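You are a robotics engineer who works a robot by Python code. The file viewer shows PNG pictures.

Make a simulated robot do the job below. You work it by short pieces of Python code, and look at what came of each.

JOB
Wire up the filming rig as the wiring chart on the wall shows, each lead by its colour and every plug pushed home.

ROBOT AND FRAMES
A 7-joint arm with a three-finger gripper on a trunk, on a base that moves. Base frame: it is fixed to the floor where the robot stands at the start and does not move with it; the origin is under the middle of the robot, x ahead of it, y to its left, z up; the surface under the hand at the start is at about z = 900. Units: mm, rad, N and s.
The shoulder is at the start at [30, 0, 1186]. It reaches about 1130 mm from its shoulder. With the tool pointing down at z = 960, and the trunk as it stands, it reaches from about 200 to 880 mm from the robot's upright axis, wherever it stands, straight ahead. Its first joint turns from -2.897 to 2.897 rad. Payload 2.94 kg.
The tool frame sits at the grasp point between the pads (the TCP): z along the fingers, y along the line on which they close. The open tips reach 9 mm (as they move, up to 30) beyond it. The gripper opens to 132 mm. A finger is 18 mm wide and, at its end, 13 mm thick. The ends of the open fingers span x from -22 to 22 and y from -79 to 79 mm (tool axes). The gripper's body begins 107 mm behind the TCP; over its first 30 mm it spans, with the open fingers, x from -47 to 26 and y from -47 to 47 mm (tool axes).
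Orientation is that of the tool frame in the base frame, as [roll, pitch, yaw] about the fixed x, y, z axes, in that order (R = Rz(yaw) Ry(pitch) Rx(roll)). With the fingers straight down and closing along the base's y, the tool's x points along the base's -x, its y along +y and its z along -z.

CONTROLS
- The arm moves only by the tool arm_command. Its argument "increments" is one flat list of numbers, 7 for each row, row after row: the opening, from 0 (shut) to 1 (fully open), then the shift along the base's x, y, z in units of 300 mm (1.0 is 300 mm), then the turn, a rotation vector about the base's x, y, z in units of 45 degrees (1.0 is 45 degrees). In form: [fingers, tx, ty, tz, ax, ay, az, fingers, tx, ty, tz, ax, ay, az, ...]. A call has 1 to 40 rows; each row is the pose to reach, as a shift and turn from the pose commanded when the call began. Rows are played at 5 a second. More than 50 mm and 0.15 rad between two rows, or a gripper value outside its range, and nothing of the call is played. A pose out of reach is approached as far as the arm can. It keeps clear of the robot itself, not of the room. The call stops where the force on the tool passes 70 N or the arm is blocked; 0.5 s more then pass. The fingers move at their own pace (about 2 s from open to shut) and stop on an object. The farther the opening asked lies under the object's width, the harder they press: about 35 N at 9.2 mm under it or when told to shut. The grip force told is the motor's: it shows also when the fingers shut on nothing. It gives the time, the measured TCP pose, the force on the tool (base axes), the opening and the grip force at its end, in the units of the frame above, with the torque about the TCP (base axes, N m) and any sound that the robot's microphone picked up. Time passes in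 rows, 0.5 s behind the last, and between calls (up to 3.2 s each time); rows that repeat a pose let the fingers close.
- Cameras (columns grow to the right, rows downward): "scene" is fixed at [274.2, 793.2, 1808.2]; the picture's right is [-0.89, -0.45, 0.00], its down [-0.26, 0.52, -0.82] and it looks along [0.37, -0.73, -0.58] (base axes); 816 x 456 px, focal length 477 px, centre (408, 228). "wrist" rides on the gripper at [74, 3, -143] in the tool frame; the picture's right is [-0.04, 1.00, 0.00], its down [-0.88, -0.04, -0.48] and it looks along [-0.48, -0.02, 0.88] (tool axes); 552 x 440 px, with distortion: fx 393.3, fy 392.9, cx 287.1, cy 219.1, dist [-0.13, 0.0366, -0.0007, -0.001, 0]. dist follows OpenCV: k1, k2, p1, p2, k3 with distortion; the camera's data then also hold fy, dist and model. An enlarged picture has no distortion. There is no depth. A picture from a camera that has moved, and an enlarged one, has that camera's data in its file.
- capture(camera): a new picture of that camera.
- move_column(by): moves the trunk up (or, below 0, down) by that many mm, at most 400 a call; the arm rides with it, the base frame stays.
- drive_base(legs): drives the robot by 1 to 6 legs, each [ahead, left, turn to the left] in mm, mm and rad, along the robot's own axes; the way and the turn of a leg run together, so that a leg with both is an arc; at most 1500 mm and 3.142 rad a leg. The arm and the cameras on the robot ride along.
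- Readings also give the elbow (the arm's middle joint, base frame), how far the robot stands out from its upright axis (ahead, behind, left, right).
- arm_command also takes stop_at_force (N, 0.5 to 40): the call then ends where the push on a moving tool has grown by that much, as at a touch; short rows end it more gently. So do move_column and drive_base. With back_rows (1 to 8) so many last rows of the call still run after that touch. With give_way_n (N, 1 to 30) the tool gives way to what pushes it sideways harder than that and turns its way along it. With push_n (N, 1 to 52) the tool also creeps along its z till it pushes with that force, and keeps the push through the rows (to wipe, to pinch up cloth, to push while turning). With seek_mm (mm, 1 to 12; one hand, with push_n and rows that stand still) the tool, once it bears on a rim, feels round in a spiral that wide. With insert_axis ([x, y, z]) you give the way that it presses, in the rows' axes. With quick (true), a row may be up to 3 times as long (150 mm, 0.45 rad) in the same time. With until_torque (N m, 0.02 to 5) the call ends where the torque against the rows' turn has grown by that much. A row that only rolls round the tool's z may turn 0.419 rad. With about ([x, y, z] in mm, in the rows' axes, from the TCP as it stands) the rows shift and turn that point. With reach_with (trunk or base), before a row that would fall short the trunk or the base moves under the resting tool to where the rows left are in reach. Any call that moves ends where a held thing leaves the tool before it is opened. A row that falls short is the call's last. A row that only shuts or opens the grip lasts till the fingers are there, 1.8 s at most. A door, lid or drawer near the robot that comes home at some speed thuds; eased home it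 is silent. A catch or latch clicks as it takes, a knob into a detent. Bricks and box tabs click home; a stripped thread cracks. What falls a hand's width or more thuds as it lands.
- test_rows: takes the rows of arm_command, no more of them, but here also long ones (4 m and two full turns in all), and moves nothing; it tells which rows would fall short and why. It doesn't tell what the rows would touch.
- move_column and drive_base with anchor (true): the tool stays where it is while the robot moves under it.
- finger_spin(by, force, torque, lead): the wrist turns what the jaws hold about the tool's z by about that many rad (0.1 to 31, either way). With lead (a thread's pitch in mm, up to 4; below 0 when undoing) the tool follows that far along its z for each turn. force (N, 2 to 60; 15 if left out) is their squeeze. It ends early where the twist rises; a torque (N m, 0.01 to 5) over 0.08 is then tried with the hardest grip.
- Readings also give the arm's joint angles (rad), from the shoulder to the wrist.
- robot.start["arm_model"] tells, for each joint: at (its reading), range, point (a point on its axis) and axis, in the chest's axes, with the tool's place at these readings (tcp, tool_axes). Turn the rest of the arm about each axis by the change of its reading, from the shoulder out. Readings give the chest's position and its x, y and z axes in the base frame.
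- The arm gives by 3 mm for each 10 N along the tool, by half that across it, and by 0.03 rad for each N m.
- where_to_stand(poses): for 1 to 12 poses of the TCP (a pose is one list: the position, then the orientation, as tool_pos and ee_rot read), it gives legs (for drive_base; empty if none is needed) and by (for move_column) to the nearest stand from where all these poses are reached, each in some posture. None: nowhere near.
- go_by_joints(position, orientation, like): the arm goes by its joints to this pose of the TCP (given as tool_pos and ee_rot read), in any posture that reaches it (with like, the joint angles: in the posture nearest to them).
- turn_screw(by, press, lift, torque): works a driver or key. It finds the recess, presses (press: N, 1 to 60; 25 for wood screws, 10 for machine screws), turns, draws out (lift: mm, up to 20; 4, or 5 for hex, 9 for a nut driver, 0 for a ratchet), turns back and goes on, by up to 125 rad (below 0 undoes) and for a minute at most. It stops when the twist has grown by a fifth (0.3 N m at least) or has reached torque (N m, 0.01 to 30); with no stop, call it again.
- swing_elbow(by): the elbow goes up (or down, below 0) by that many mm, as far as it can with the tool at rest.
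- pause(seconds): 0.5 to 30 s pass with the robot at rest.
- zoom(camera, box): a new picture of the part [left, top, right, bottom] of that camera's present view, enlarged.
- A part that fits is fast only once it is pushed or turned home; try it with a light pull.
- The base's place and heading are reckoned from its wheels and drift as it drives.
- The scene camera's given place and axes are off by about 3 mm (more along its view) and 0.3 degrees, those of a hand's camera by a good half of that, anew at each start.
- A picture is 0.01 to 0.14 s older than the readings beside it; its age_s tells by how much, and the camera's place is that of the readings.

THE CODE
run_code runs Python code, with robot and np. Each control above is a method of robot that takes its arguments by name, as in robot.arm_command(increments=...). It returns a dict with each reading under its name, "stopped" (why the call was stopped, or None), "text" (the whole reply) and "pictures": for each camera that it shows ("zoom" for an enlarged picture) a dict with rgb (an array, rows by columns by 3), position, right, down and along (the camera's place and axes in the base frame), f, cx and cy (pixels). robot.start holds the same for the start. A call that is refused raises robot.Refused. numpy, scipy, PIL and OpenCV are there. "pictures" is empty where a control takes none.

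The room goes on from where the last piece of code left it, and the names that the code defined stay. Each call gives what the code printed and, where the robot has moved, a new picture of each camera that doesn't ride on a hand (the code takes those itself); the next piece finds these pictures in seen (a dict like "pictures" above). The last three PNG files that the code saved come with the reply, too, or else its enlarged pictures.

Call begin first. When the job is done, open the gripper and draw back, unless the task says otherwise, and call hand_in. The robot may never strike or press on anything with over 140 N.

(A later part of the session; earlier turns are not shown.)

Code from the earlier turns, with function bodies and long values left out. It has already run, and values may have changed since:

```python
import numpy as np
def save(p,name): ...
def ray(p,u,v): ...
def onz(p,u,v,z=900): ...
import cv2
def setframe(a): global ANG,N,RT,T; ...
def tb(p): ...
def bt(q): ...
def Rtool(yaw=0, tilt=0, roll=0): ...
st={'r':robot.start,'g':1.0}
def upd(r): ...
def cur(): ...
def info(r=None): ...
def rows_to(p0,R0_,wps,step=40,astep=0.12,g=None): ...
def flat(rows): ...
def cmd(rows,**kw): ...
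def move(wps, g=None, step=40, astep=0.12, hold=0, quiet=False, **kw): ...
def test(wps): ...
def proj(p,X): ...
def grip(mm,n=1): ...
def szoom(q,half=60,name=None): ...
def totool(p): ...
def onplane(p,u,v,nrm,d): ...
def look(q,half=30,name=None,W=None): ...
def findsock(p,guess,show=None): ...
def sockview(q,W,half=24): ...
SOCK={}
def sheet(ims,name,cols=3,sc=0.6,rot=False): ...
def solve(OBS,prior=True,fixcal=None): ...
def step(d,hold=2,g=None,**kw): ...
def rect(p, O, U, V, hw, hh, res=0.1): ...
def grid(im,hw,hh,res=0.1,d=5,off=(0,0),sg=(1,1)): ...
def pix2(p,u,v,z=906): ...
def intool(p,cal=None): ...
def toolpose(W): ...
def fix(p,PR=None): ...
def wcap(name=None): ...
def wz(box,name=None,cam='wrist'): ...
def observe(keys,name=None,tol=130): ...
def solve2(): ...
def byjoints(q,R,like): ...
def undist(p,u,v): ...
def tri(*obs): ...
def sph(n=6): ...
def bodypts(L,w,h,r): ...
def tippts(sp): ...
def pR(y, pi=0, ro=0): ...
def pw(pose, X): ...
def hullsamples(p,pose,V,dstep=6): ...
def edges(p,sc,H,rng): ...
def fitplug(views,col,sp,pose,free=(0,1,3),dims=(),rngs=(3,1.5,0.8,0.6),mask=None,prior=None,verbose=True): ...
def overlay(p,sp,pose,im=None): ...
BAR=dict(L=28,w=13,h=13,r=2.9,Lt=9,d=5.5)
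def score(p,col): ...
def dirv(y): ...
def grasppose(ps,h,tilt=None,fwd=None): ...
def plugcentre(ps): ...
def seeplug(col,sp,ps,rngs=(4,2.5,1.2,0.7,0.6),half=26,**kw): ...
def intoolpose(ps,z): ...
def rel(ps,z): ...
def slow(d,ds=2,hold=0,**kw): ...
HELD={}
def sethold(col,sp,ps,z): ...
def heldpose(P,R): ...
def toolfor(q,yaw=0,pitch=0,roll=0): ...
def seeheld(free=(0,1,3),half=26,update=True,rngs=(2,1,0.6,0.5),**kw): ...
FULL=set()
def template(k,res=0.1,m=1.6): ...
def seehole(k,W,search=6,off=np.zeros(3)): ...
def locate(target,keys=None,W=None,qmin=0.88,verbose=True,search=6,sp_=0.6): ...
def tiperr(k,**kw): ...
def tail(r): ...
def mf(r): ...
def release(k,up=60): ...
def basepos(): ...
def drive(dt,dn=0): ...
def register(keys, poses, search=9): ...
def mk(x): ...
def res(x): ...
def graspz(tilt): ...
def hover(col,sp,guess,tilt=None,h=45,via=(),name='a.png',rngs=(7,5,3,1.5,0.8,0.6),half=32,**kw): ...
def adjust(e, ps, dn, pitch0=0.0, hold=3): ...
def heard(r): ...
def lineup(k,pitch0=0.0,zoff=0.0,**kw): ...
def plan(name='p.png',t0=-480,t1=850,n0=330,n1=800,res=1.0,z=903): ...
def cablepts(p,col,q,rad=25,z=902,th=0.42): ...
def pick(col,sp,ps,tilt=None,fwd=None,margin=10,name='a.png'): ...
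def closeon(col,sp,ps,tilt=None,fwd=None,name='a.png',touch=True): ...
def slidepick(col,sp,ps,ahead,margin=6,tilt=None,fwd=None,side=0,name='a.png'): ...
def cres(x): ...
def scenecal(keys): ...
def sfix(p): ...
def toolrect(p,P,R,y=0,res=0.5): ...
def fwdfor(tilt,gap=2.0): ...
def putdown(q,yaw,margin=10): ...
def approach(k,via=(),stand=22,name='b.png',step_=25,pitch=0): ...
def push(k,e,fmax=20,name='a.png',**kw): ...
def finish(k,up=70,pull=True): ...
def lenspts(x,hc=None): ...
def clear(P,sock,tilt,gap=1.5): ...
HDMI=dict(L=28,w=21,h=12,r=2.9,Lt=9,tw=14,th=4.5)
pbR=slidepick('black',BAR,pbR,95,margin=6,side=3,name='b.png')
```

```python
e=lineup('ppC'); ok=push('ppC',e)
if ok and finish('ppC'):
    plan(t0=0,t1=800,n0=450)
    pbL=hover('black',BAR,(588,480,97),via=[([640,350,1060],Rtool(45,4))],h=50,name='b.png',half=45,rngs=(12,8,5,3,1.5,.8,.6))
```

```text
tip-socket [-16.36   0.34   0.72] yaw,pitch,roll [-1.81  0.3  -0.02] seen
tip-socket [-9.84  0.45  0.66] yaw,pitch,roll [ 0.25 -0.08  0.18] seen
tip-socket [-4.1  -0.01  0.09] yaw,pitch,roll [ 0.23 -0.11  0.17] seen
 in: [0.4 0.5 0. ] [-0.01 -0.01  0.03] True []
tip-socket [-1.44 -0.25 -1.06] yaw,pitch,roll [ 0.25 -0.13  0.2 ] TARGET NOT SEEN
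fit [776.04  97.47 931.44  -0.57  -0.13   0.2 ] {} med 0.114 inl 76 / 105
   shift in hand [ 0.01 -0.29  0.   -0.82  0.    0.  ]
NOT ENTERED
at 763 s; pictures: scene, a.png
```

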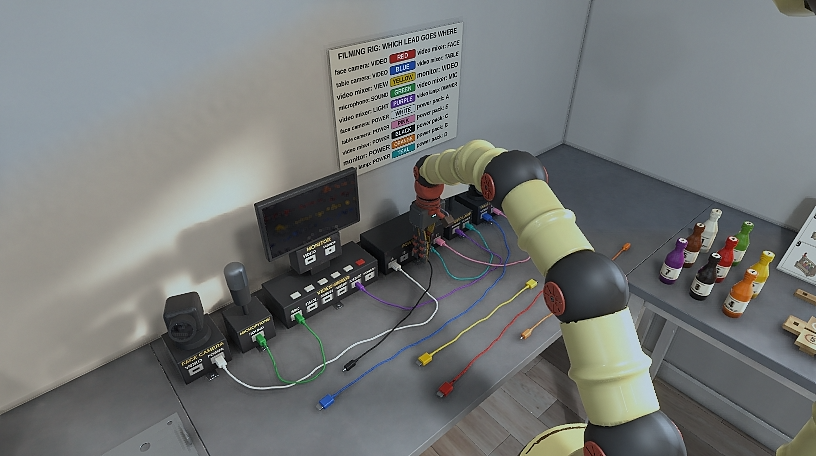

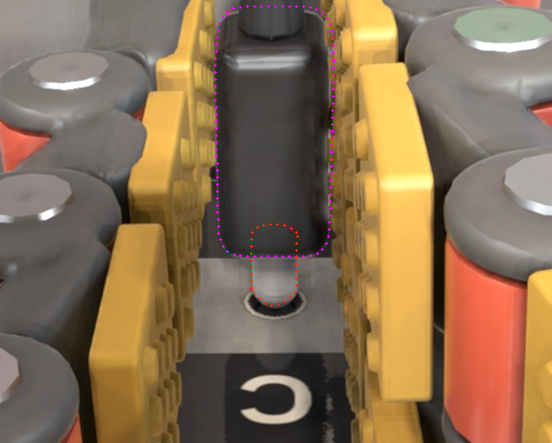

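```python
step([-5,0,1],hold=2)
e=lineup('ppC',zoff=0.5); ok=push('ppC',e)
```

```text
tip-socket [-5.47  0.63  0.31] yaw,pitch,roll [ 0.24 -0.15  0.15] seen
tip-socket [-8.73 -0.58 -0.35] yaw,pitch,roll [ 0.21 -0.1   0.14] seen
tip-socket [-5.13 -0.24  1.25] yaw,pitch,roll [ 0.24 -0.17  0.24] seen
tip-socket [-4.56 -0.06  1.62] yaw,pitch,roll [ 0.25 -0.13  0.09] seen
tip-socket [-3.85  0.03  0.5 ] yaw,pitch,roll [ 0.21 -0.13  0.08] seen
 in: [-0.2  0.   0.1] [-0.01 -0.01 -0.06] True []
tip-socket [-1.85 -0.58 -0.23] yaw,pitch,roll [ 0.19 -0.12  0.11] TARGET NOT SEEN
fit [775.64  97.18 932.27  -0.56  -0.12   0.11] {} med 0.108 inl 81 / 105
   shift in hand [ 0.02 -0.26  0.   -0.75  0.    0.  ]
NOT ENTERED
at 769 s; pictures: scene, a.png
```

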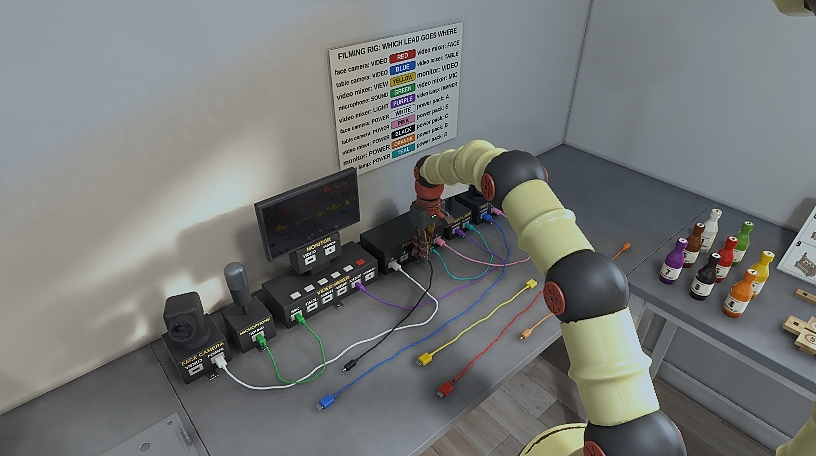

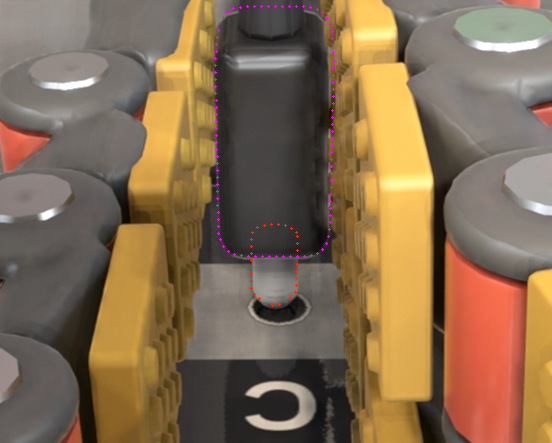

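```python
r=slow([1.5,0,0],ds=0.5,hold=4); F=mf(r); print(F.round(1),tb(r['ft_torque']).round(2))
W=wcap(); ps=heldpose(W['P'],W['R']); tip=tb(pw(ps,[9,0,0])[0]); print(tip-SOCK['ppC'])
z=look(tip,14,None,W); ps=heldpose(z['P'],z['R']); im=overlay(z,BAR,ps)
for dz in(-2,0,2):
    u,v=proj(z,bt(tip+[0,0,dz])); cv2.drawMarker(im,(int(u),int(v)),(0,255,0),cv2.MARKER_CROSS,120 if dz==0 else 10,1)
sheet([im,szoom(SOCK['ppC']+[-20,0,0],45)],'a.png',2,1)
```

```text
[-1.5  0.1  0.7] [-0.    0.01  0.03]
[-0.68994761  0.45880815 -0.77639829]
at 770 s; pictures: scene, a.png
```

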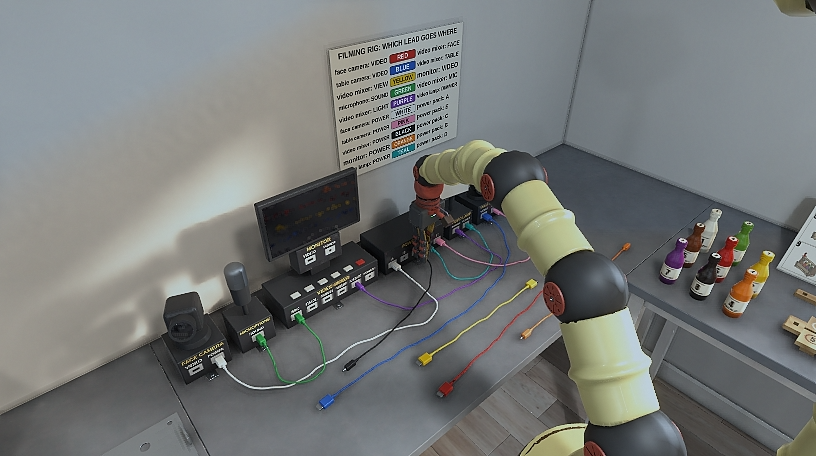

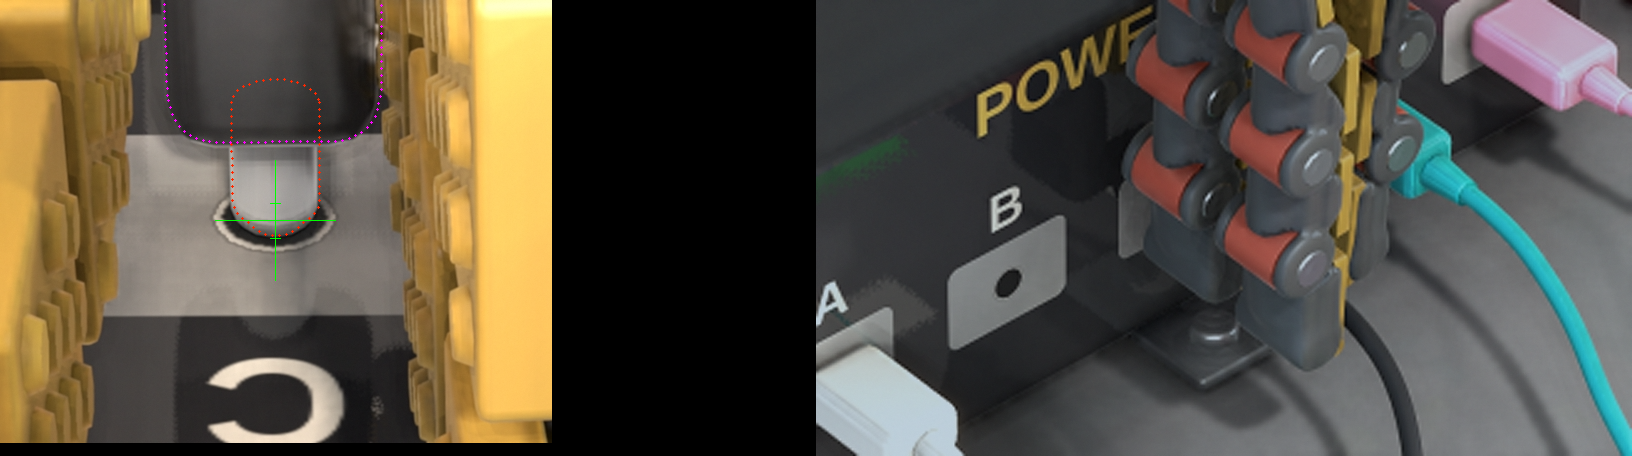

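```python
r=slow([0,0,1.2],ds=0.6,hold=3); print(mf(r).round(1))
r=slow([3,0,0],ds=0.5,hold=3,stop_at_force=8); print(mf(r).round(1),r['stopped']); e,_,_=tiperr('ppC',verbose=False)
ok=push('ppC',e)
```

```text
[-2.1 -0.  -1. ]
[-4.5 -0.3 -1.2] None
tip-socket [ 2.21 -1.34 -0.59] yaw,pitch,roll [ 0.24 -0.49  0.21] TARGET NOT SEEN
 in: [-4.   1.1  0.8] [-0.01  0.04  0.02] True []
tip-socket [ 4.17 -1.19 -0.5 ] yaw,pitch,roll [ 0.21 -0.87  0.37] TARGET NOT SEEN
 push: [-10.   -0.    1.4] [ 0.02  0.16 -0.01] False ['heard: snap']
tip-socket [ 8.76 -0.61  0.07] yaw,pitch,roll [ 0.05 -1.11  0.36] TARGET NOT SEEN
fit [786.29  97.24 932.72  -0.43  -1.11   0.36] {} med 0.086 inl 88 / 111
   shift in hand [ 0.05 -0.18  0.   -0.49  0.    0.  ]
snap True
at 778 s; pictures: scene, a.png
```

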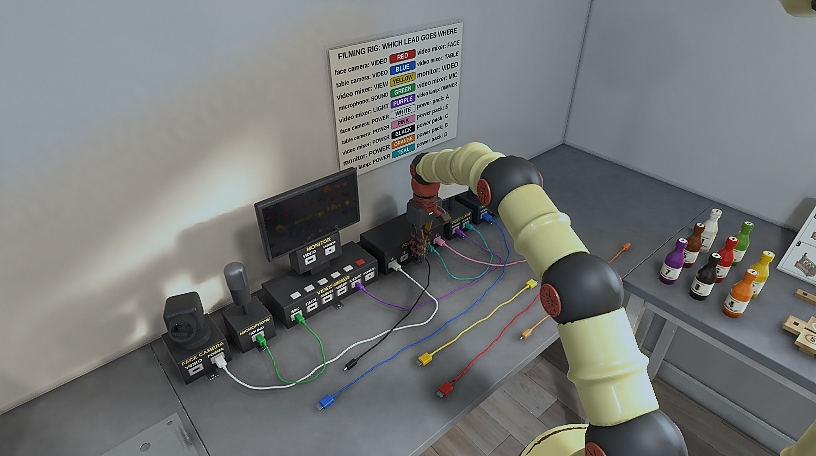

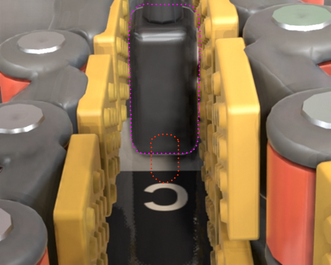

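```python
if finish('ppC'):
    plan(t0=0,t1=800,n0=450)
    pbL=hover('black',BAR,(590,478,100),via=[([640,350,1060],Rtool(45,4))],h=50,name='b.png',half=45,rngs=(10,8,5,3,1.5,.8,.6))
```

```text
tip-socket [ 8.77 -0.62  0.07] yaw,pitch,roll [ 0.05 -1.1   0.36] TARGET NOT SEEN
 pull [0.1 0.4 1.5] []
 pull [ 6.1 -0.5  0.3] []
tip-socket [ 8.96 -0.52 -0.26] yaw,pitch,roll [ 0.24 -0.2   0.23] TARGET NOT SEEN
tcp(ntz) [ 743.3   96.2 1035.2] F [ 0.2 -0.8 -0.4] Tq [ 0.01  0.04 -0.01] open 22.8 gf 0.2 stop None t 785.3 
fit [588.17 483.51 906.5   97.84   0.     0.  ] {} med 0.104 inl 73 / 109
at 790 s; pictures: scene, p.png, b.png
```

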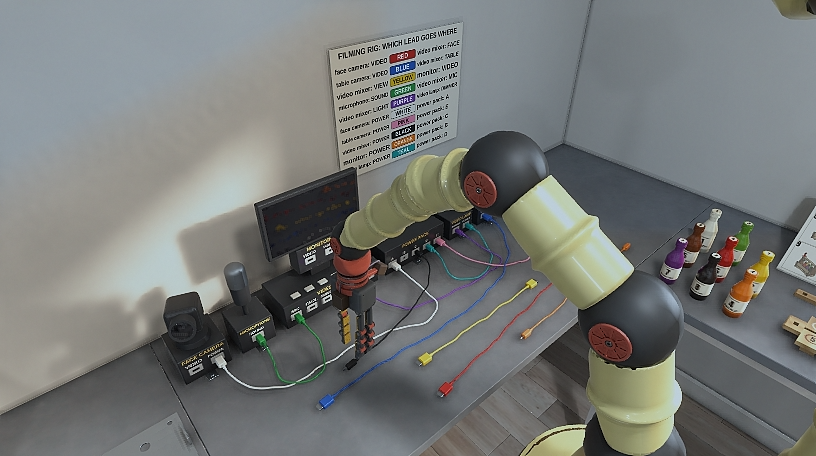

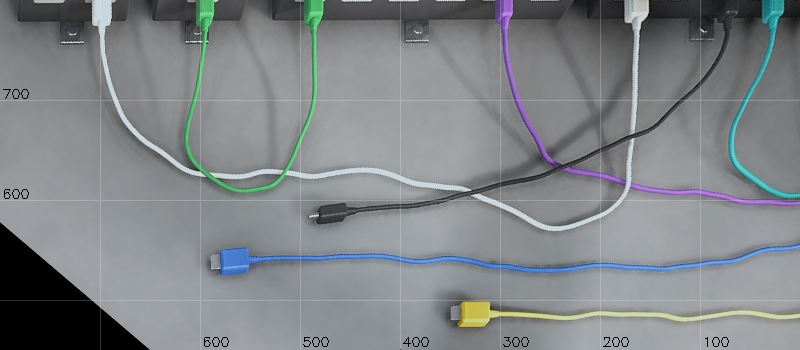

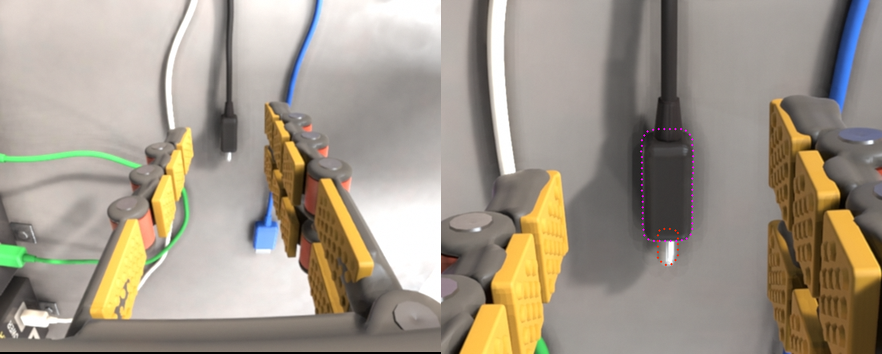

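```python
if pick('black',BAR,pbL,margin=9):
    step([0,0,70],hold=0)
    r=move([([660,380,1030],Rtool(55,4)),([728,280,1015],Rtool(5,4))],step=15,quiet=True)
    e=approach('mxP',via=[([735,268,985],Rtool(0,4))],stand=15,step_=15)
    if e is not None and abs(e[1])<4 and abs(e[2])<4:
        e=lineup('mxP',zoff=0.2); ok=push('mxP',e)
        if ok: finish('mxP'); plan(n0=450,t0=-300)
```

```text
rel [ 26.49  -0.18 -42.94   0.37]
tcp(ntz) [591.6 457.8 930.7] F [1.  0.7 0.1] Tq [-0.01 -0.01 -0.01] open 21.6 gf 0.1 stop stopped in row 5: the force on the tool changed by as much as was asked; the commanded pose now lies on the row's line, as far along as the tool got t 793.0 
 rel [ 26.56  -0.96 -24.21  -1.12]
tcp(ntz) [591.9 457.8 930.9] F [-0.1 -0.5 -0.5] Tq [-0.01  0.02 -0.03] open 12.6 gf 35.0 stop None t 794.4 
fit [587.99 483.78 906.45  97.42   0.     0.03] {} med 0.115 inl 73 / 113
   shift in hand [-0.53 -0.02  0.    0.54  0.    0.  ]
 rel [ 26.61  -0.42 -24.21  -0.57]
tcp(ntz) [733.9 266.2 956. ] F [ 0.   0.4 -0.5] Tq [ 0.03 -0.01 -0.03] open 12.6 gf 34.7 stop None t 801.6 
   err [1.9 1.6 0.9] [ 0.    0.37 -0.31]
fit [761.89 265.95 931.85  -0.51   0.37  -0.  ] {} med 0.091 inl 87 / 117
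   shift in hand [-0.01  0.23  0.   -0.79  0.    0.  ]
   holes [('ppB', 0.97), ('mxP', 0.96), ('mxV', 0.98)]
   corr [-0.98  0.46 -0.08] [0.1  0.02 0.04] chi 6.4
tip-socket [-16.51  -1.26  -0.87] yaw,pitch,roll [-0.47  0.35  0.1 ] seen
tip-socket [-16.51  -1.26  -0.87] yaw,pitch,roll [-0.47  0.35  0.1 ] seen
tip-socket [-9.72 -0.03  1.62] yaw,pitch,roll [-0.46  0.   -0.18] seen
tip-socket [-4.82  0.63  0.19] yaw,pitch,roll [-0.44 -0.06 -0.17] seen
tip-socket [-2.81 -0.08 -0.58] yaw,pitch,roll [-0.55 -0.23 -0.3 ] TARGET NOT SEEN
tip-socket [-4.23  0.46 -0.52] yaw,pitch,roll [ 0.04 -0.29 -0.18] seen
 in: [-2.4 -0.  -0.7] [-0.01  0.07 -0.02] True []
tip-socket [ 3.54  0.34 -0.17] yaw,pitch,roll [-0.17 -0.87 -0.28] TARGET NOT SEEN
 push: [-9.2 -1.1  3. ] [-0.05  0.14 -0.02] False ['heard: snap']
tip-socket [ 8.62  0.29 -0.28] yaw,pitch,roll [-0.17 -1.1  -0.21] TARGET NOT SEEN
fit [786.69 267.9  932.62  -0.15  -1.1   -0.23] {} med 0.109 inl 82 / 114
   shift in hand [0.89 0.02 0.   0.01 0.   0.  ]
snap True
 seat [-11.1   0.3   3. ] [ 0.01  0.16 -0.03] []
tip-socket [ 9.15  0.39 -0.45] yaw,pitch,roll [-0.14 -1.24 -0.21] TARGET NOT SEEN
 pull [ 1.9  1.7 -0.3] []
 pull [ 5.4  0.9 -1.8] []
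tip-socket [ 9.07  0.31 -0.22] yaw,pitch,roll [-0.01 -0.43 -0.2 ] TARGET NOT SEEN
tcp(ntz) [ 739.8  267.7 1032.7] F [ 1.   0.1 -1. ] Tq [ 0.02 -0.02 -0.02] open 22.7 gf 0.0 stop None t 819.9
at 820 s; pictures: scene, b.png, a.png, p.png
```

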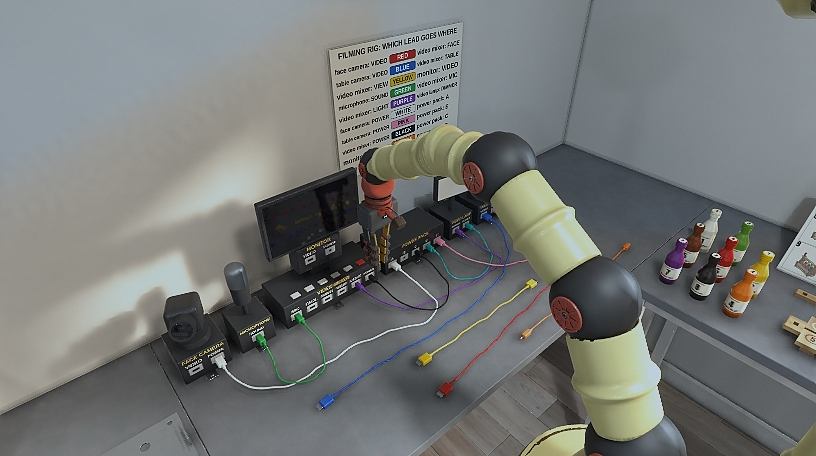

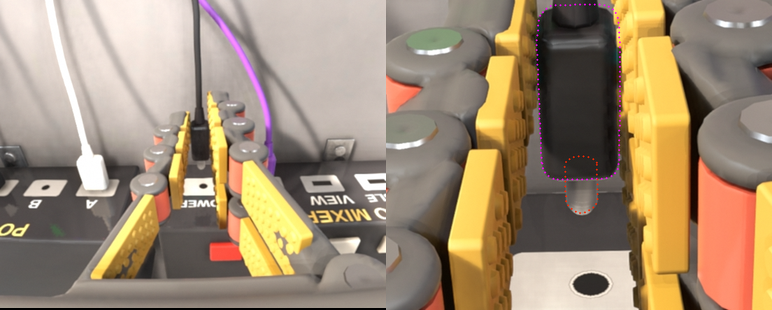

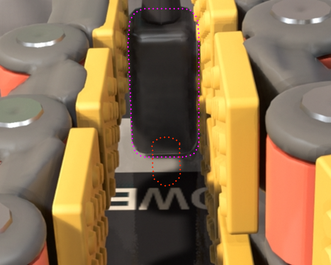

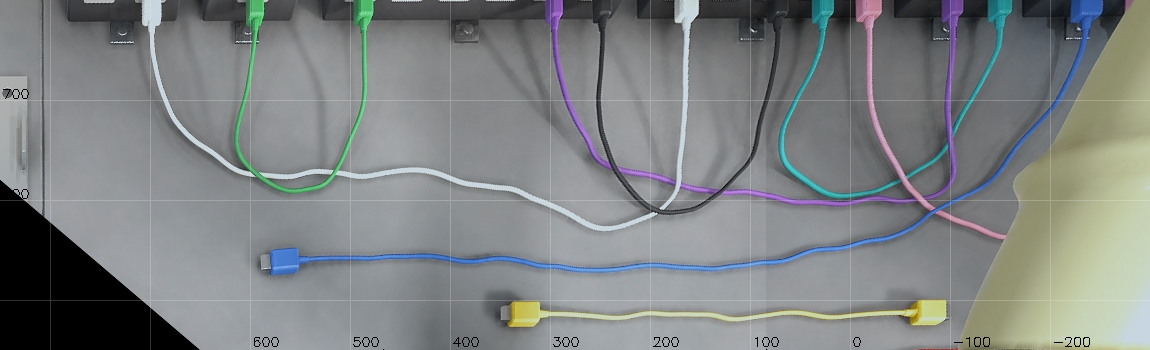

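```python
pb=hover('blue',HDMI,(540,586,92),via=[([640,420,1060],Rtool(45,4))],name=None,half=40)
if pick('blue',HDMI,pb):
    step([0,0,70],hold=0)
    r=move([([630,490,1030],Rtool(55,4)),([728,415,1015],Rtool(5,4))],step=15,quiet=True)
    e=approach('mxT',via=[([735,406,985],Rtool(0,4))],stand=15,step_=15)
    if e is not None and abs(e[1])<4 and abs(e[2])<4:
        e=lineup('mxT',zoff=0.1); ok=push('mxT',e)
        if ok: finish('mxT'); plan()
```

```text
fit [541.75 581.85 906.    94.63   0.     0.  ] {} med 0.051 inl 146 / 146
 rel [ 27.99   1.15 -42.63  -0.35]
 rel [ 24.35   0.39 -41.14  -0.27]
 rel [ 26.32  -0.81 -42.82  -0.34]
tcp(ntz) [545.4 556.6 932.1] F [-0.8 -0.7 -0.1] Tq [-0.01  0.01 -0.02] open 30.8 gf 0.1 stop stopped in row 5: the force on the tool changed by as much as was asked; the commanded pose now lies on the row's line, as far along as the tool got t 828.8 
 rel [ 25.9    1.17 -24.71  -0.47]
tcp(ntz) [544.3 557.1 930.4] F [0.6 0.1 0. ] Tq [ 0.04 -0.01  0.  ] open 21.0 gf 34.8 stop None t 830.2 
fit [542.22 581.7  905.92  93.65  -0.1   -0.  ] {} med 0.095 inl 139 / 144
   shift in hand [ 1.41 -0.3   0.   -0.56  0.    0.  ]
 rel [ 25.44  -0.22 -24.76  -1.03]
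tcp(ntz) [737.3 407.5 958.9] F [0.6 0.5 0.3] Tq [-0.01  0.01 -0.03] open 21.0 gf 34.8 stop None t 837.6 
   err [-0.4 -2.  -1.7] [-0.1  -0.12  0.31]
fit [762.   408.08 933.81  -0.46  -0.19   0.1 ] {} med 0.102 inl 133 / 144
   shift in hand [-0.01  0.01  0.   -0.09  0.    0.  ]
   holes [('mxV', 0.42), ('mxT', 0.98), ('mxF', 0.43)]
   corr [-0.26  0.18 -0.21] [0.   0.01 0.01] chi 0.4
tip-socket [-15.62   2.42   1.1 ] yaw,pitch,roll [-0.45 -0.2   0.11] seen
tip-socket [-15.62   2.42   1.1 ] yaw,pitch,roll [-0.45 -0.2   0.11] seen
tip-socket [-9.16 -0.34  0.24] yaw,pitch,roll [ 0.04  0.11 -0.21] seen
tip-socket [-4.66 -0.55  0.47] yaw,pitch,roll [ 0.03  0.1  -0.16] TARGET NOT SEEN
 in: [-1.3 -1.1  1. ] [-0.05 -0.02 -0.07] True []
tip-socket [ 3.99 -0.42 -0.65] yaw,pitch,roll [-0.17 -0.12 -0.25] TARGET NOT SEEN
 push: [-8.3 -1.1  3.2] [-0.02  0.09 -0.05] False ['heard: snap']
tip-socket [ 9.45 -0.82 -0.67] yaw,pitch,roll [-0.19 -0.37 -0.34] TARGET NOT SEEN
fit [786.77 405.04 931.86  -0.15  -0.37  -0.34] {} med 0.085 inl 128 / 144
   shift in hand [-0.04  0.05  0.    0.04  0.    0.  ]
snap True
 seat [-11.   -0.8   3.9] [-0.04  0.12 -0.03] []
tip-socket [ 9.79 -0.66 -0.05] yaw,pitch,roll [-0.18 -0.66 -0.28] TARGET NOT SEEN
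 pull [2.6 0.9 0.4] []
tip-socket [ 9.9  -0.82 -0.63] yaw,pitch,roll [-0.11  0.06 -0.22] TARGET NOT SEEN
tcp(ntz) [ 742.4  406.3 1035.1] F [0.6 0.2 0.6] Tq [-0.03  0.02  0.02] open 30.7 gf 0.0 stop None t 851.7
at 852 s; pictures: scene, b.png, a.png, p.png
```

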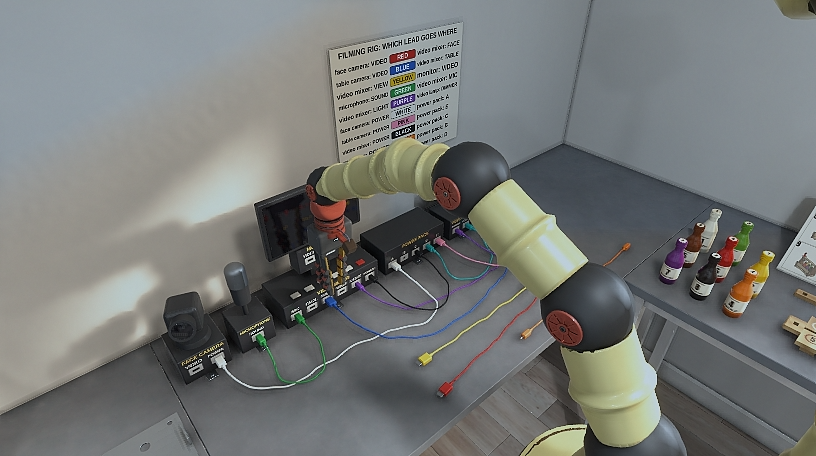

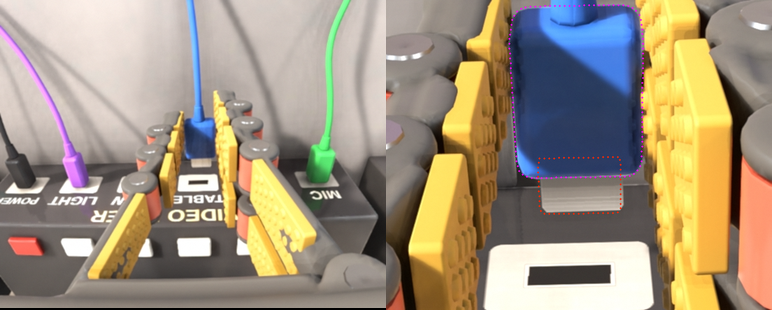

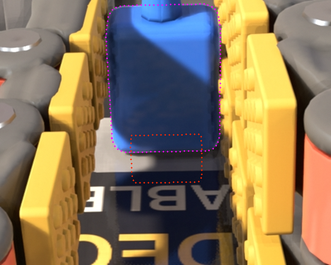

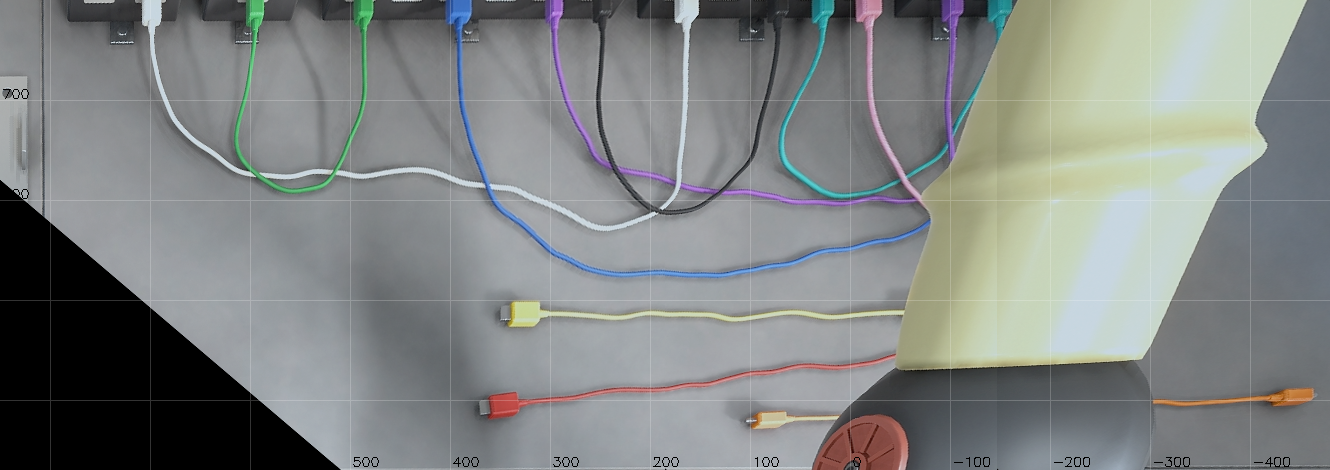

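```python
move(([600,400,1070],Rtool(30,6)),quiet=True)
pr=hover('red',HDMI,(398,366,97),via=[([450,360,1050],Rtool(70,12))],tilt=14.5,name='b.png',half=40)
ok=pick('red',HDMI,pr,tilt=14.5,fwd=fwdfor(14.5)); print(ok,st['r']['joint angles'])
```

```text
fit [396.12 365.93 906.    97.35   0.     0.  ] {} med 0.059 inl 145 / 145
 rel [ 29.5    1.13 -43.88   0.3 ]
 rel [ 30.75  -0.04 -44.67   0.31]
tcp(ntz) [399.8 335.  934.9] F [-0.4  0.4 -0.1] Tq [ 0.    0.   -0.01] open 30.5 gf 0.1 stop stopped in row 6: the force on the tool changed by as much as was asked; the commanded pose now lies on the row's line, as far along as the tool got t 861.3 
 rel [ 30.53  -0.69 -27.83   0.33]
tcp(ntz) [400.  335.  934.9] F [-0.3 -0.1  0.4] Tq [-0.01  0.02 -0.01] open 20.9 gf 34.7 stop None t 862.5 
fit [396.   365.57 907.23  96.43   0.01   0.09] {} med 0.084 inl 122 / 139
   shift in hand [-0.64  0.02  0.   -0.85  0.    0.  ]
 rel [ 30.64  -0.01 -27.82  -0.5 ]
True [0.668, -0.077, 0.815, 1.901, 0.401, 0.641, -2.295]
at 862 s; pictures: scene, b.png, a.png
```

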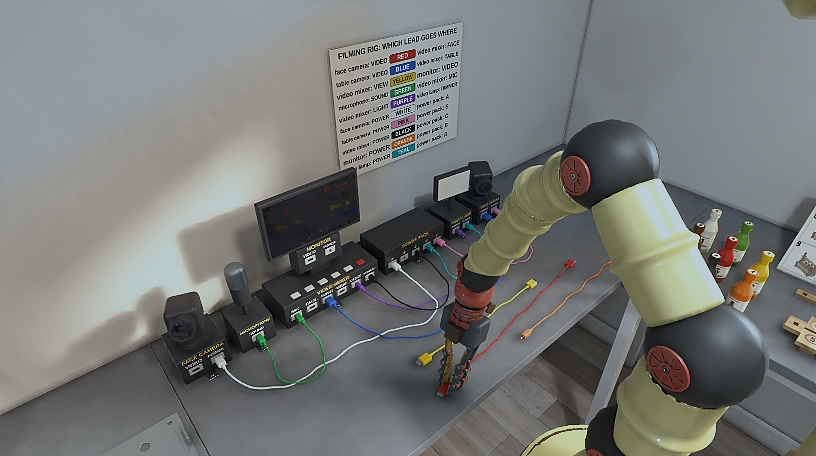

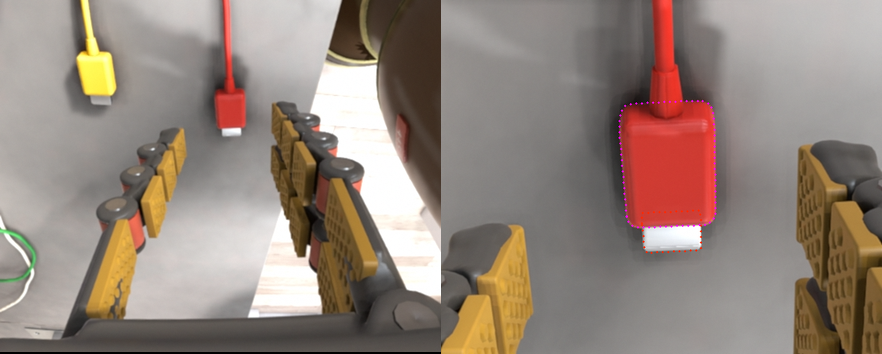

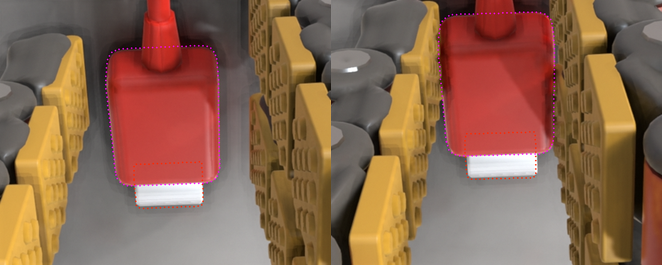

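```python
step([0,0,25],hold=0)
w=[([420,520,960],Rtool(90,14.5)),([425,740,960],Rtool(88,14.5))]; print(test(w))
r=move(w,step=15)
w=[([520,780,965],Rtool(40,15)),([620,775,975],Rtool(5,16))]; print(test(w))
r=move(w,step=15); print(st['r']['joint angles'])
e=approach('fcV',stand=20,step_=12,pitch=3); plan()
```

```text
every row is in reach
tcp(ntz) [424.5 742.5 959.2] F [ 0.2  0.8 -0.7] Tq [-0.01  0.01 -0.01] open 20.9 gf 34.9 stop None t 869.8 
   err [ 0.5 -2.5  0.8] [ 0.07  0.14 -0.23]
every row is in reach
tcp(ntz) [619.4 773.9 976.7] F [-0.8 -0.2  0.4] Tq [ 0.   -0.03 -0.03] open 20.9 gf 34.6 stop None t 873.5 
   err [ 0.6  1.1 -1.7] [-0.07  0.44  0.33]
[-0.241, 0.485, 0.449, 1.342, -0.258, 0.632, 0.757]
tcp(ntz) [725.6 752.7 955.2] F [-0.9 -0.  -0.7] Tq [-0.03 -0.01 -0.01] open 20.9 gf 35.2 stop None t 876.3 
   err [-0.4  0.1  2.4] [-0.08  0.02 -0.21]
fit [757.13 753.01 929.25   0.25   2.97   0.11] {} med 0.102 inl 122 / 140
   shift in hand [0.05 0.01 0.   0.08 0.   0.  ]
   holes [('fcV', 0.98)]
   corr [-0.21  0.53 -0.27] [0.01 0.01 0.02] chi 1.2
tip-socket [-20.33   0.59  -2.48] yaw,pitch,roll [0.27 2.96 0.12] seen
at 876 s; pictures: scene, b.png, p.png
```

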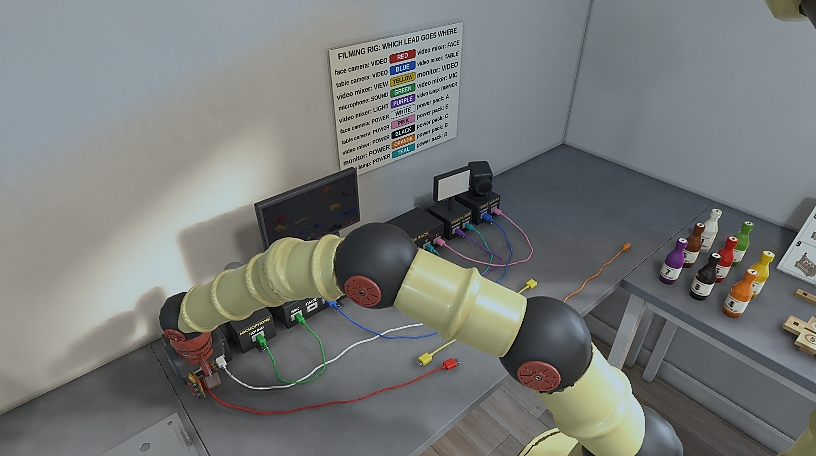

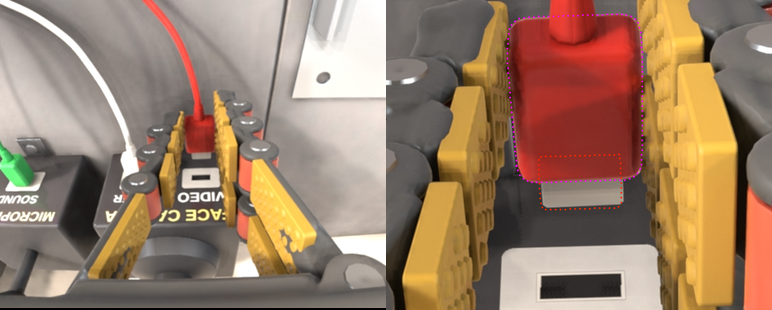

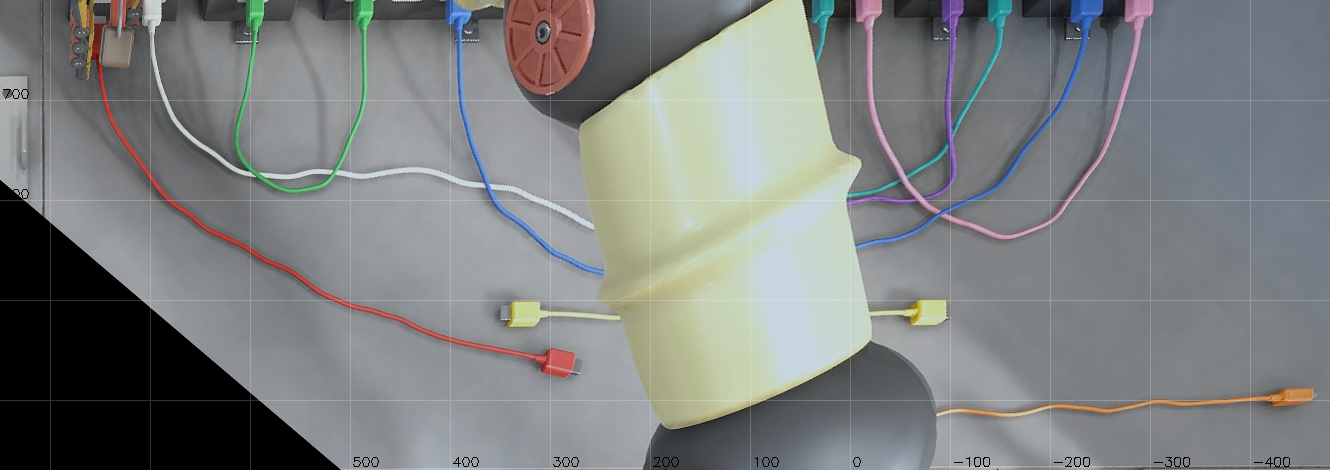

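```python
e=lineup('fcV',pitch0=3,zoff=0.2); ok=push('fcV',e)
if ok and finish('fcV'):
    move(([600,600,1070],Rtool(-20,6)),quiet=True)
    pr=hover('red',HDMI,(438,297,-100),via=[([480,400,1050],Rtool(-70,4))],name='b.png',half=50,rngs=(12,8,5,3,1.5,.8,.6))
```

```text
tip-socket [-20.33   0.59  -2.48] yaw,pitch,roll [0.27 2.96 0.12] seen
tip-socket [-8.26  0.14  0.35] yaw,pitch,roll [0.27 2.96 0.12] seen
tip-socket [-4.77 -0.76  0.87] yaw,pitch,roll [0.27 2.97 0.08] seen
tip-socket [-3.89  0.11  0.38] yaw,pitch,roll [0.28 2.96 0.09] seen
 in: [-2.3 -1.5 -0.7] [-0.03  0.09 -0.04] True []
tip-socket [ 4.27 -0.08  0.05] yaw,pitch,roll [ 0.14  2.41 -0.11] TARGET NOT SEEN
 push: [-9.7 -2.3  3.5] [-0.03  0.11 -0.05] False []
tip-socket [ 8.54 -0.11  0.53] yaw,pitch,roll [ 0.13  2.22 -0.19] TARGET NOT SEEN
 push: [-12.2  -0.7   4. ] [-0.04  0.24 -0.07] False ['heard: snap']
tip-socket [10.35 -0.45  1.03] yaw,pitch,roll [ 0.07  1.97 -0.15] TARGET NOT SEEN
fit [787.5  752.54 932.63   0.06   1.97  -0.15] {} med 0.098 inl 121 / 140
   shift in hand [-0.09 -0.01  0.   -0.01  0.    0.  ]
snap True
tip-socket [10.34 -0.39  1.01] yaw,pitch,roll [ 0.09  1.96 -0.09] TARGET NOT SEEN
 pull [-0.8 -0.7  1.7] []
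 pull [ 5.5  0.4 -0.7] []
tip-socket [10.29  0.25  0.94] yaw,pitch,roll [0.19 2.85 0.06] TARGET NOT SEEN
tcp(ntz) [ 716.4  751.5 1036.4] F [-0.8 -0.4  0.2] Tq [-0.04  0.02 -0.01] open 30.9 gf 0.0 stop None t 894.3 
fit [ 440.34  294.4   906.   -108.55    0.      0.  ] {} med 0.035 inl 145 / 145
at 900 s; pictures: scene, a.png, b.png
```

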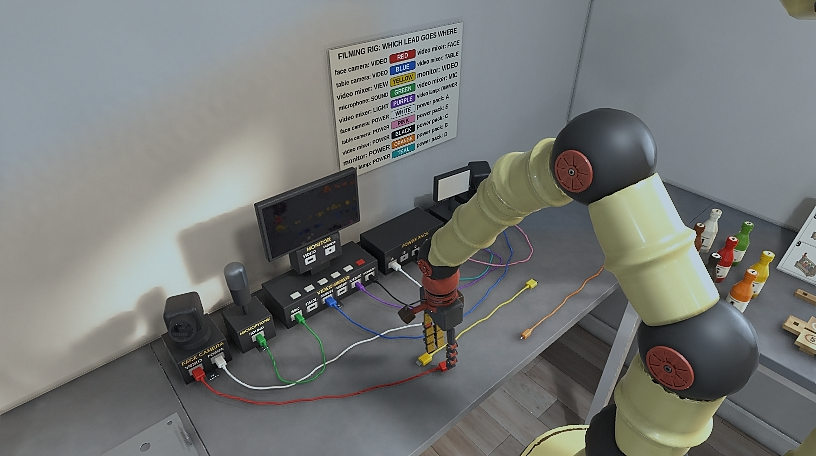

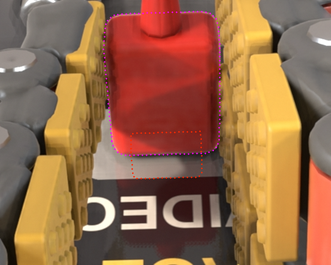

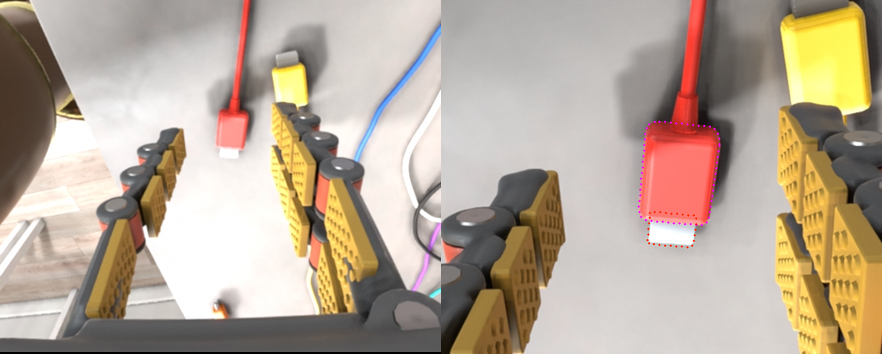

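```python
pr=slidepick('red',HDMI,pr,26,margin=6,name='c.png')
if pr is not None and closeon('red',HDMI,pr):
    step([0,0,70],hold=0)
    r=move([([560,390,1020],Rtool(-60,4)),([725,450,1010],Rtool(-5,4))],step=15,quiet=True)
    e=approach('mxF',via=[([735,452,985],Rtool(0,4))],stand=15,step_=15)
```

```text
tcp(ntz) [440.3 293.4 931. ] F [ 0.1 -0.5  0.5] Tq [ 0.   -0.03  0.02] open 26.8 gf 0.1 stop stopped in row 7: the force on the tool changed by as much as was asked; the commanded pose now lies on the row's line, as far along as the tool got t 905.1 
 rel [ -0.03  -0.35 -26.24  -0.33]
 rel [ 25.38  -0.33 -26.53  -0.31]
tcp(ntz) [448.1 319.  931.1] F [-1.5 -0.7  2. ] Tq [-0.01 -0.02 -0.02] open 26.8 gf 0.1 stop stopped in row 3: the force on the tool changed by as much as was asked; the commanded pose now lies on the row's line, as far along as the tool got t 908.7 
 rel [ 25.43  -0.45 -24.71  -0.22]
tcp(ntz) [448.1 319.3 931.3] F [-0.5  0.1  1.9] Tq [-0.04  0.    0.  ] open 21.0 gf 35.1 stop None t 909.8 
fit [ 439.76  294.97  906.93 -109.12    0.02   -0.06] {} med 0.105 inl 119 / 141
   shift in hand [ 0.49  0.3   0.   -0.39  0.    0.  ]
 rel [ 25.    -0.11 -24.7   -0.62]
tcp(ntz) [738.2 452.6 956.9] F [0.2 0.9 0.5] Tq [ 0.01  0.01 -0.02] open 21.0 gf 35.1 stop None t 916.9 
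   err [-0.9 -1.   0.2] [-0.1   0.14 -0.16]
fit [763.52 452.65 932.16   0.09   0.08   0.07] {} med 0.092 inl 118 / 128
   shift in hand [ 0.02 -0.15  0.   -0.09  0.    0.  ]
   holes [('mxV', 0.99), ('mxF', 0.98)]
   corr [0.03 0.36 0.16] [ 0.03 -0.01 -0.03] chi 0.6
tip-socket [-13.78   1.19  -0.06] yaw,pitch,roll [0.07 0.09 0.09] seen
at 917 s; pictures: scene, c.png, a.png, b.png
```

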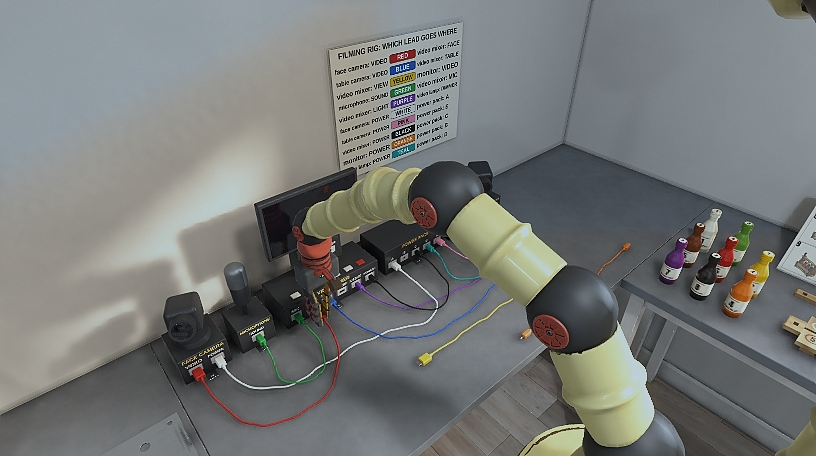

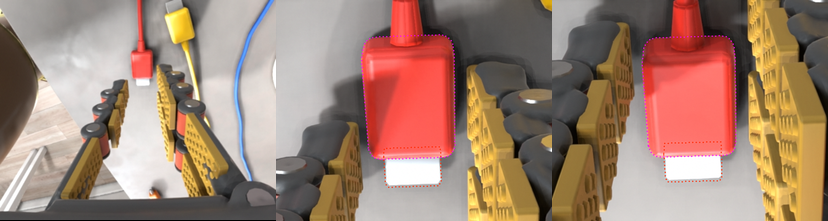

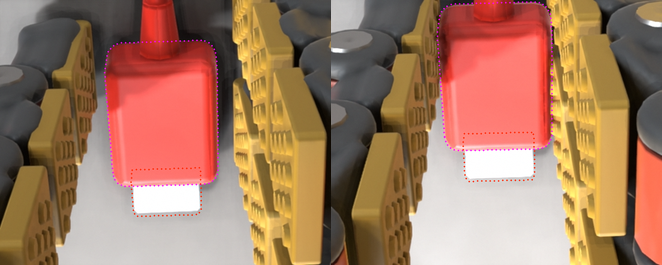

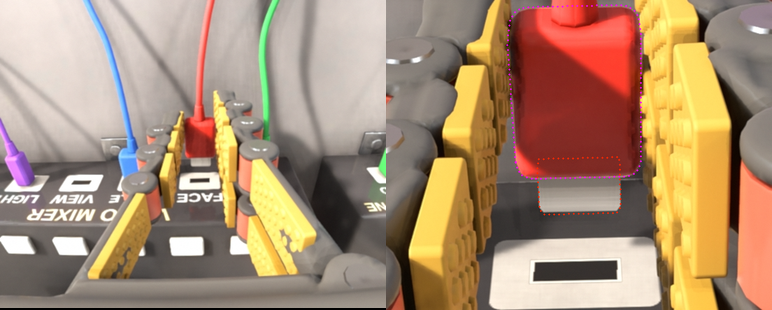

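```python
def finish(k,up=70,pull=True,om=6):
    r=upd(robot.pause(seconds=0.5)); F=mf(r)
    if F[0]>-9: r=slow([(F[0]+13)/3,0,0],ds=1,hold=3); F=mf(r); print(' seat',F.round(1),tb(r['ft_torque']).round(2),heard(r))
    e0,_,_=tiperr(k,verbose=False)
    if pull:
        r=slow([F[0]/3-1.5,0,0],ds=1.5,hold=3); F=mf(r); print(' pull',F.round(1),heard(r))
        if F[0]<2.5: r=slow([(F[0]-4)/3,0,0],ds=1.5,hold=3); F=mf(r); print(' pull',F.round(1),heard(r))
        e,_,_=tiperr(k,verbose=False)
        if e[0]<e0[0]-1.5 or F[0]<1.5: print('CAME LOOSE?'); return False
    slow([F[0]/3,0,0],ds=1.5,hold=1)
    r=cmd([[(HELD['sp']['w']+om)/132,0,0,0,0,0,0]]*2)
    a=-tb(cur()[1][:,2]); a=a/a[2]
    r=step(a*14+[-4,0,0],hold=0,stop_at_force=6); 
    if r['stopped']: info(); return False
    r=step(a*up+[-10,0,0],hold=0); FULL.add(k); info(); return True
e=lineup('mxF',zoff=0.1); ok=push('mxF',e)
if ok and finish('mxF'):
    py=hover('yellow',HDMI,(487,342,90),via=[([620,360,1060],Rtool(45,4))],name='b.png',half=45); plan()
```

```text
tip-socket [-13.78   1.19  -0.06] yaw,pitch,roll [0.07 0.09 0.09] seen
tip-socket [-8.58 -0.02  0.42] yaw,pitch,roll [0.04 0.06 0.06] seen
tip-socket [-5.18  0.64 -0.15] yaw,pitch,roll [0.08 0.12 0.11] TARGET NOT SEEN
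tip-socket [-4.4  -0.36 -0.32] yaw,pitch,roll [0.07 0.07 0.08] TARGET NOT SEEN
 in: [0.4 0.1 0.6] [-0.02 -0.04  0.02] True []
tip-socket [ 3.2  -0.27  0.23] yaw,pitch,roll [ 0.08 -0.54  0.16] TARGET NOT SEEN
 push: [-8.8  0.6  3.9] [-0.02  0.11  0.01] False ['heard: snap']
tip-socket [ 8.43 -0.33  0.12] yaw,pitch,roll [-0.04 -0.92 -0.01] TARGET NOT SEEN
fit [785.53 450.94 932.82  -0.52  -0.92  -0.03] {} med 0.105 inl 134 / 144
   shift in hand [-0.02 -0.03  0.   -0.46  0.    0.  ]
snap True
 seat [-9.9 -0.7  2. ] [-0.01  0.14 -0.01] []
tip-socket [ 9.02 -0.28  0.1 ] yaw,pitch,roll [-0.04 -1.08 -0.04] TARGET NOT SEEN
 pull [ 0.2 -0.8  2. ] []
 pull [4.2 0.7 2. ] []
tip-socket [ 8.83 -0.14  0.44] yaw,pitch,roll [ 0.04 -0.14  0.08] TARGET NOT SEEN
tcp(ntz) [ 741.3  453.4 1042.7] F [ 0.2 -0.2 -0.1] Tq [-0.03  0.04 -0.03] open 26.6 gf 0.0 stop None t 934.1 
fit [488.57 343.81 906.    89.7    0.     0.  ] {} med 0.099 inl 145 / 145
at 938 s; pictures: scene, a.png, b.png, p.png
```

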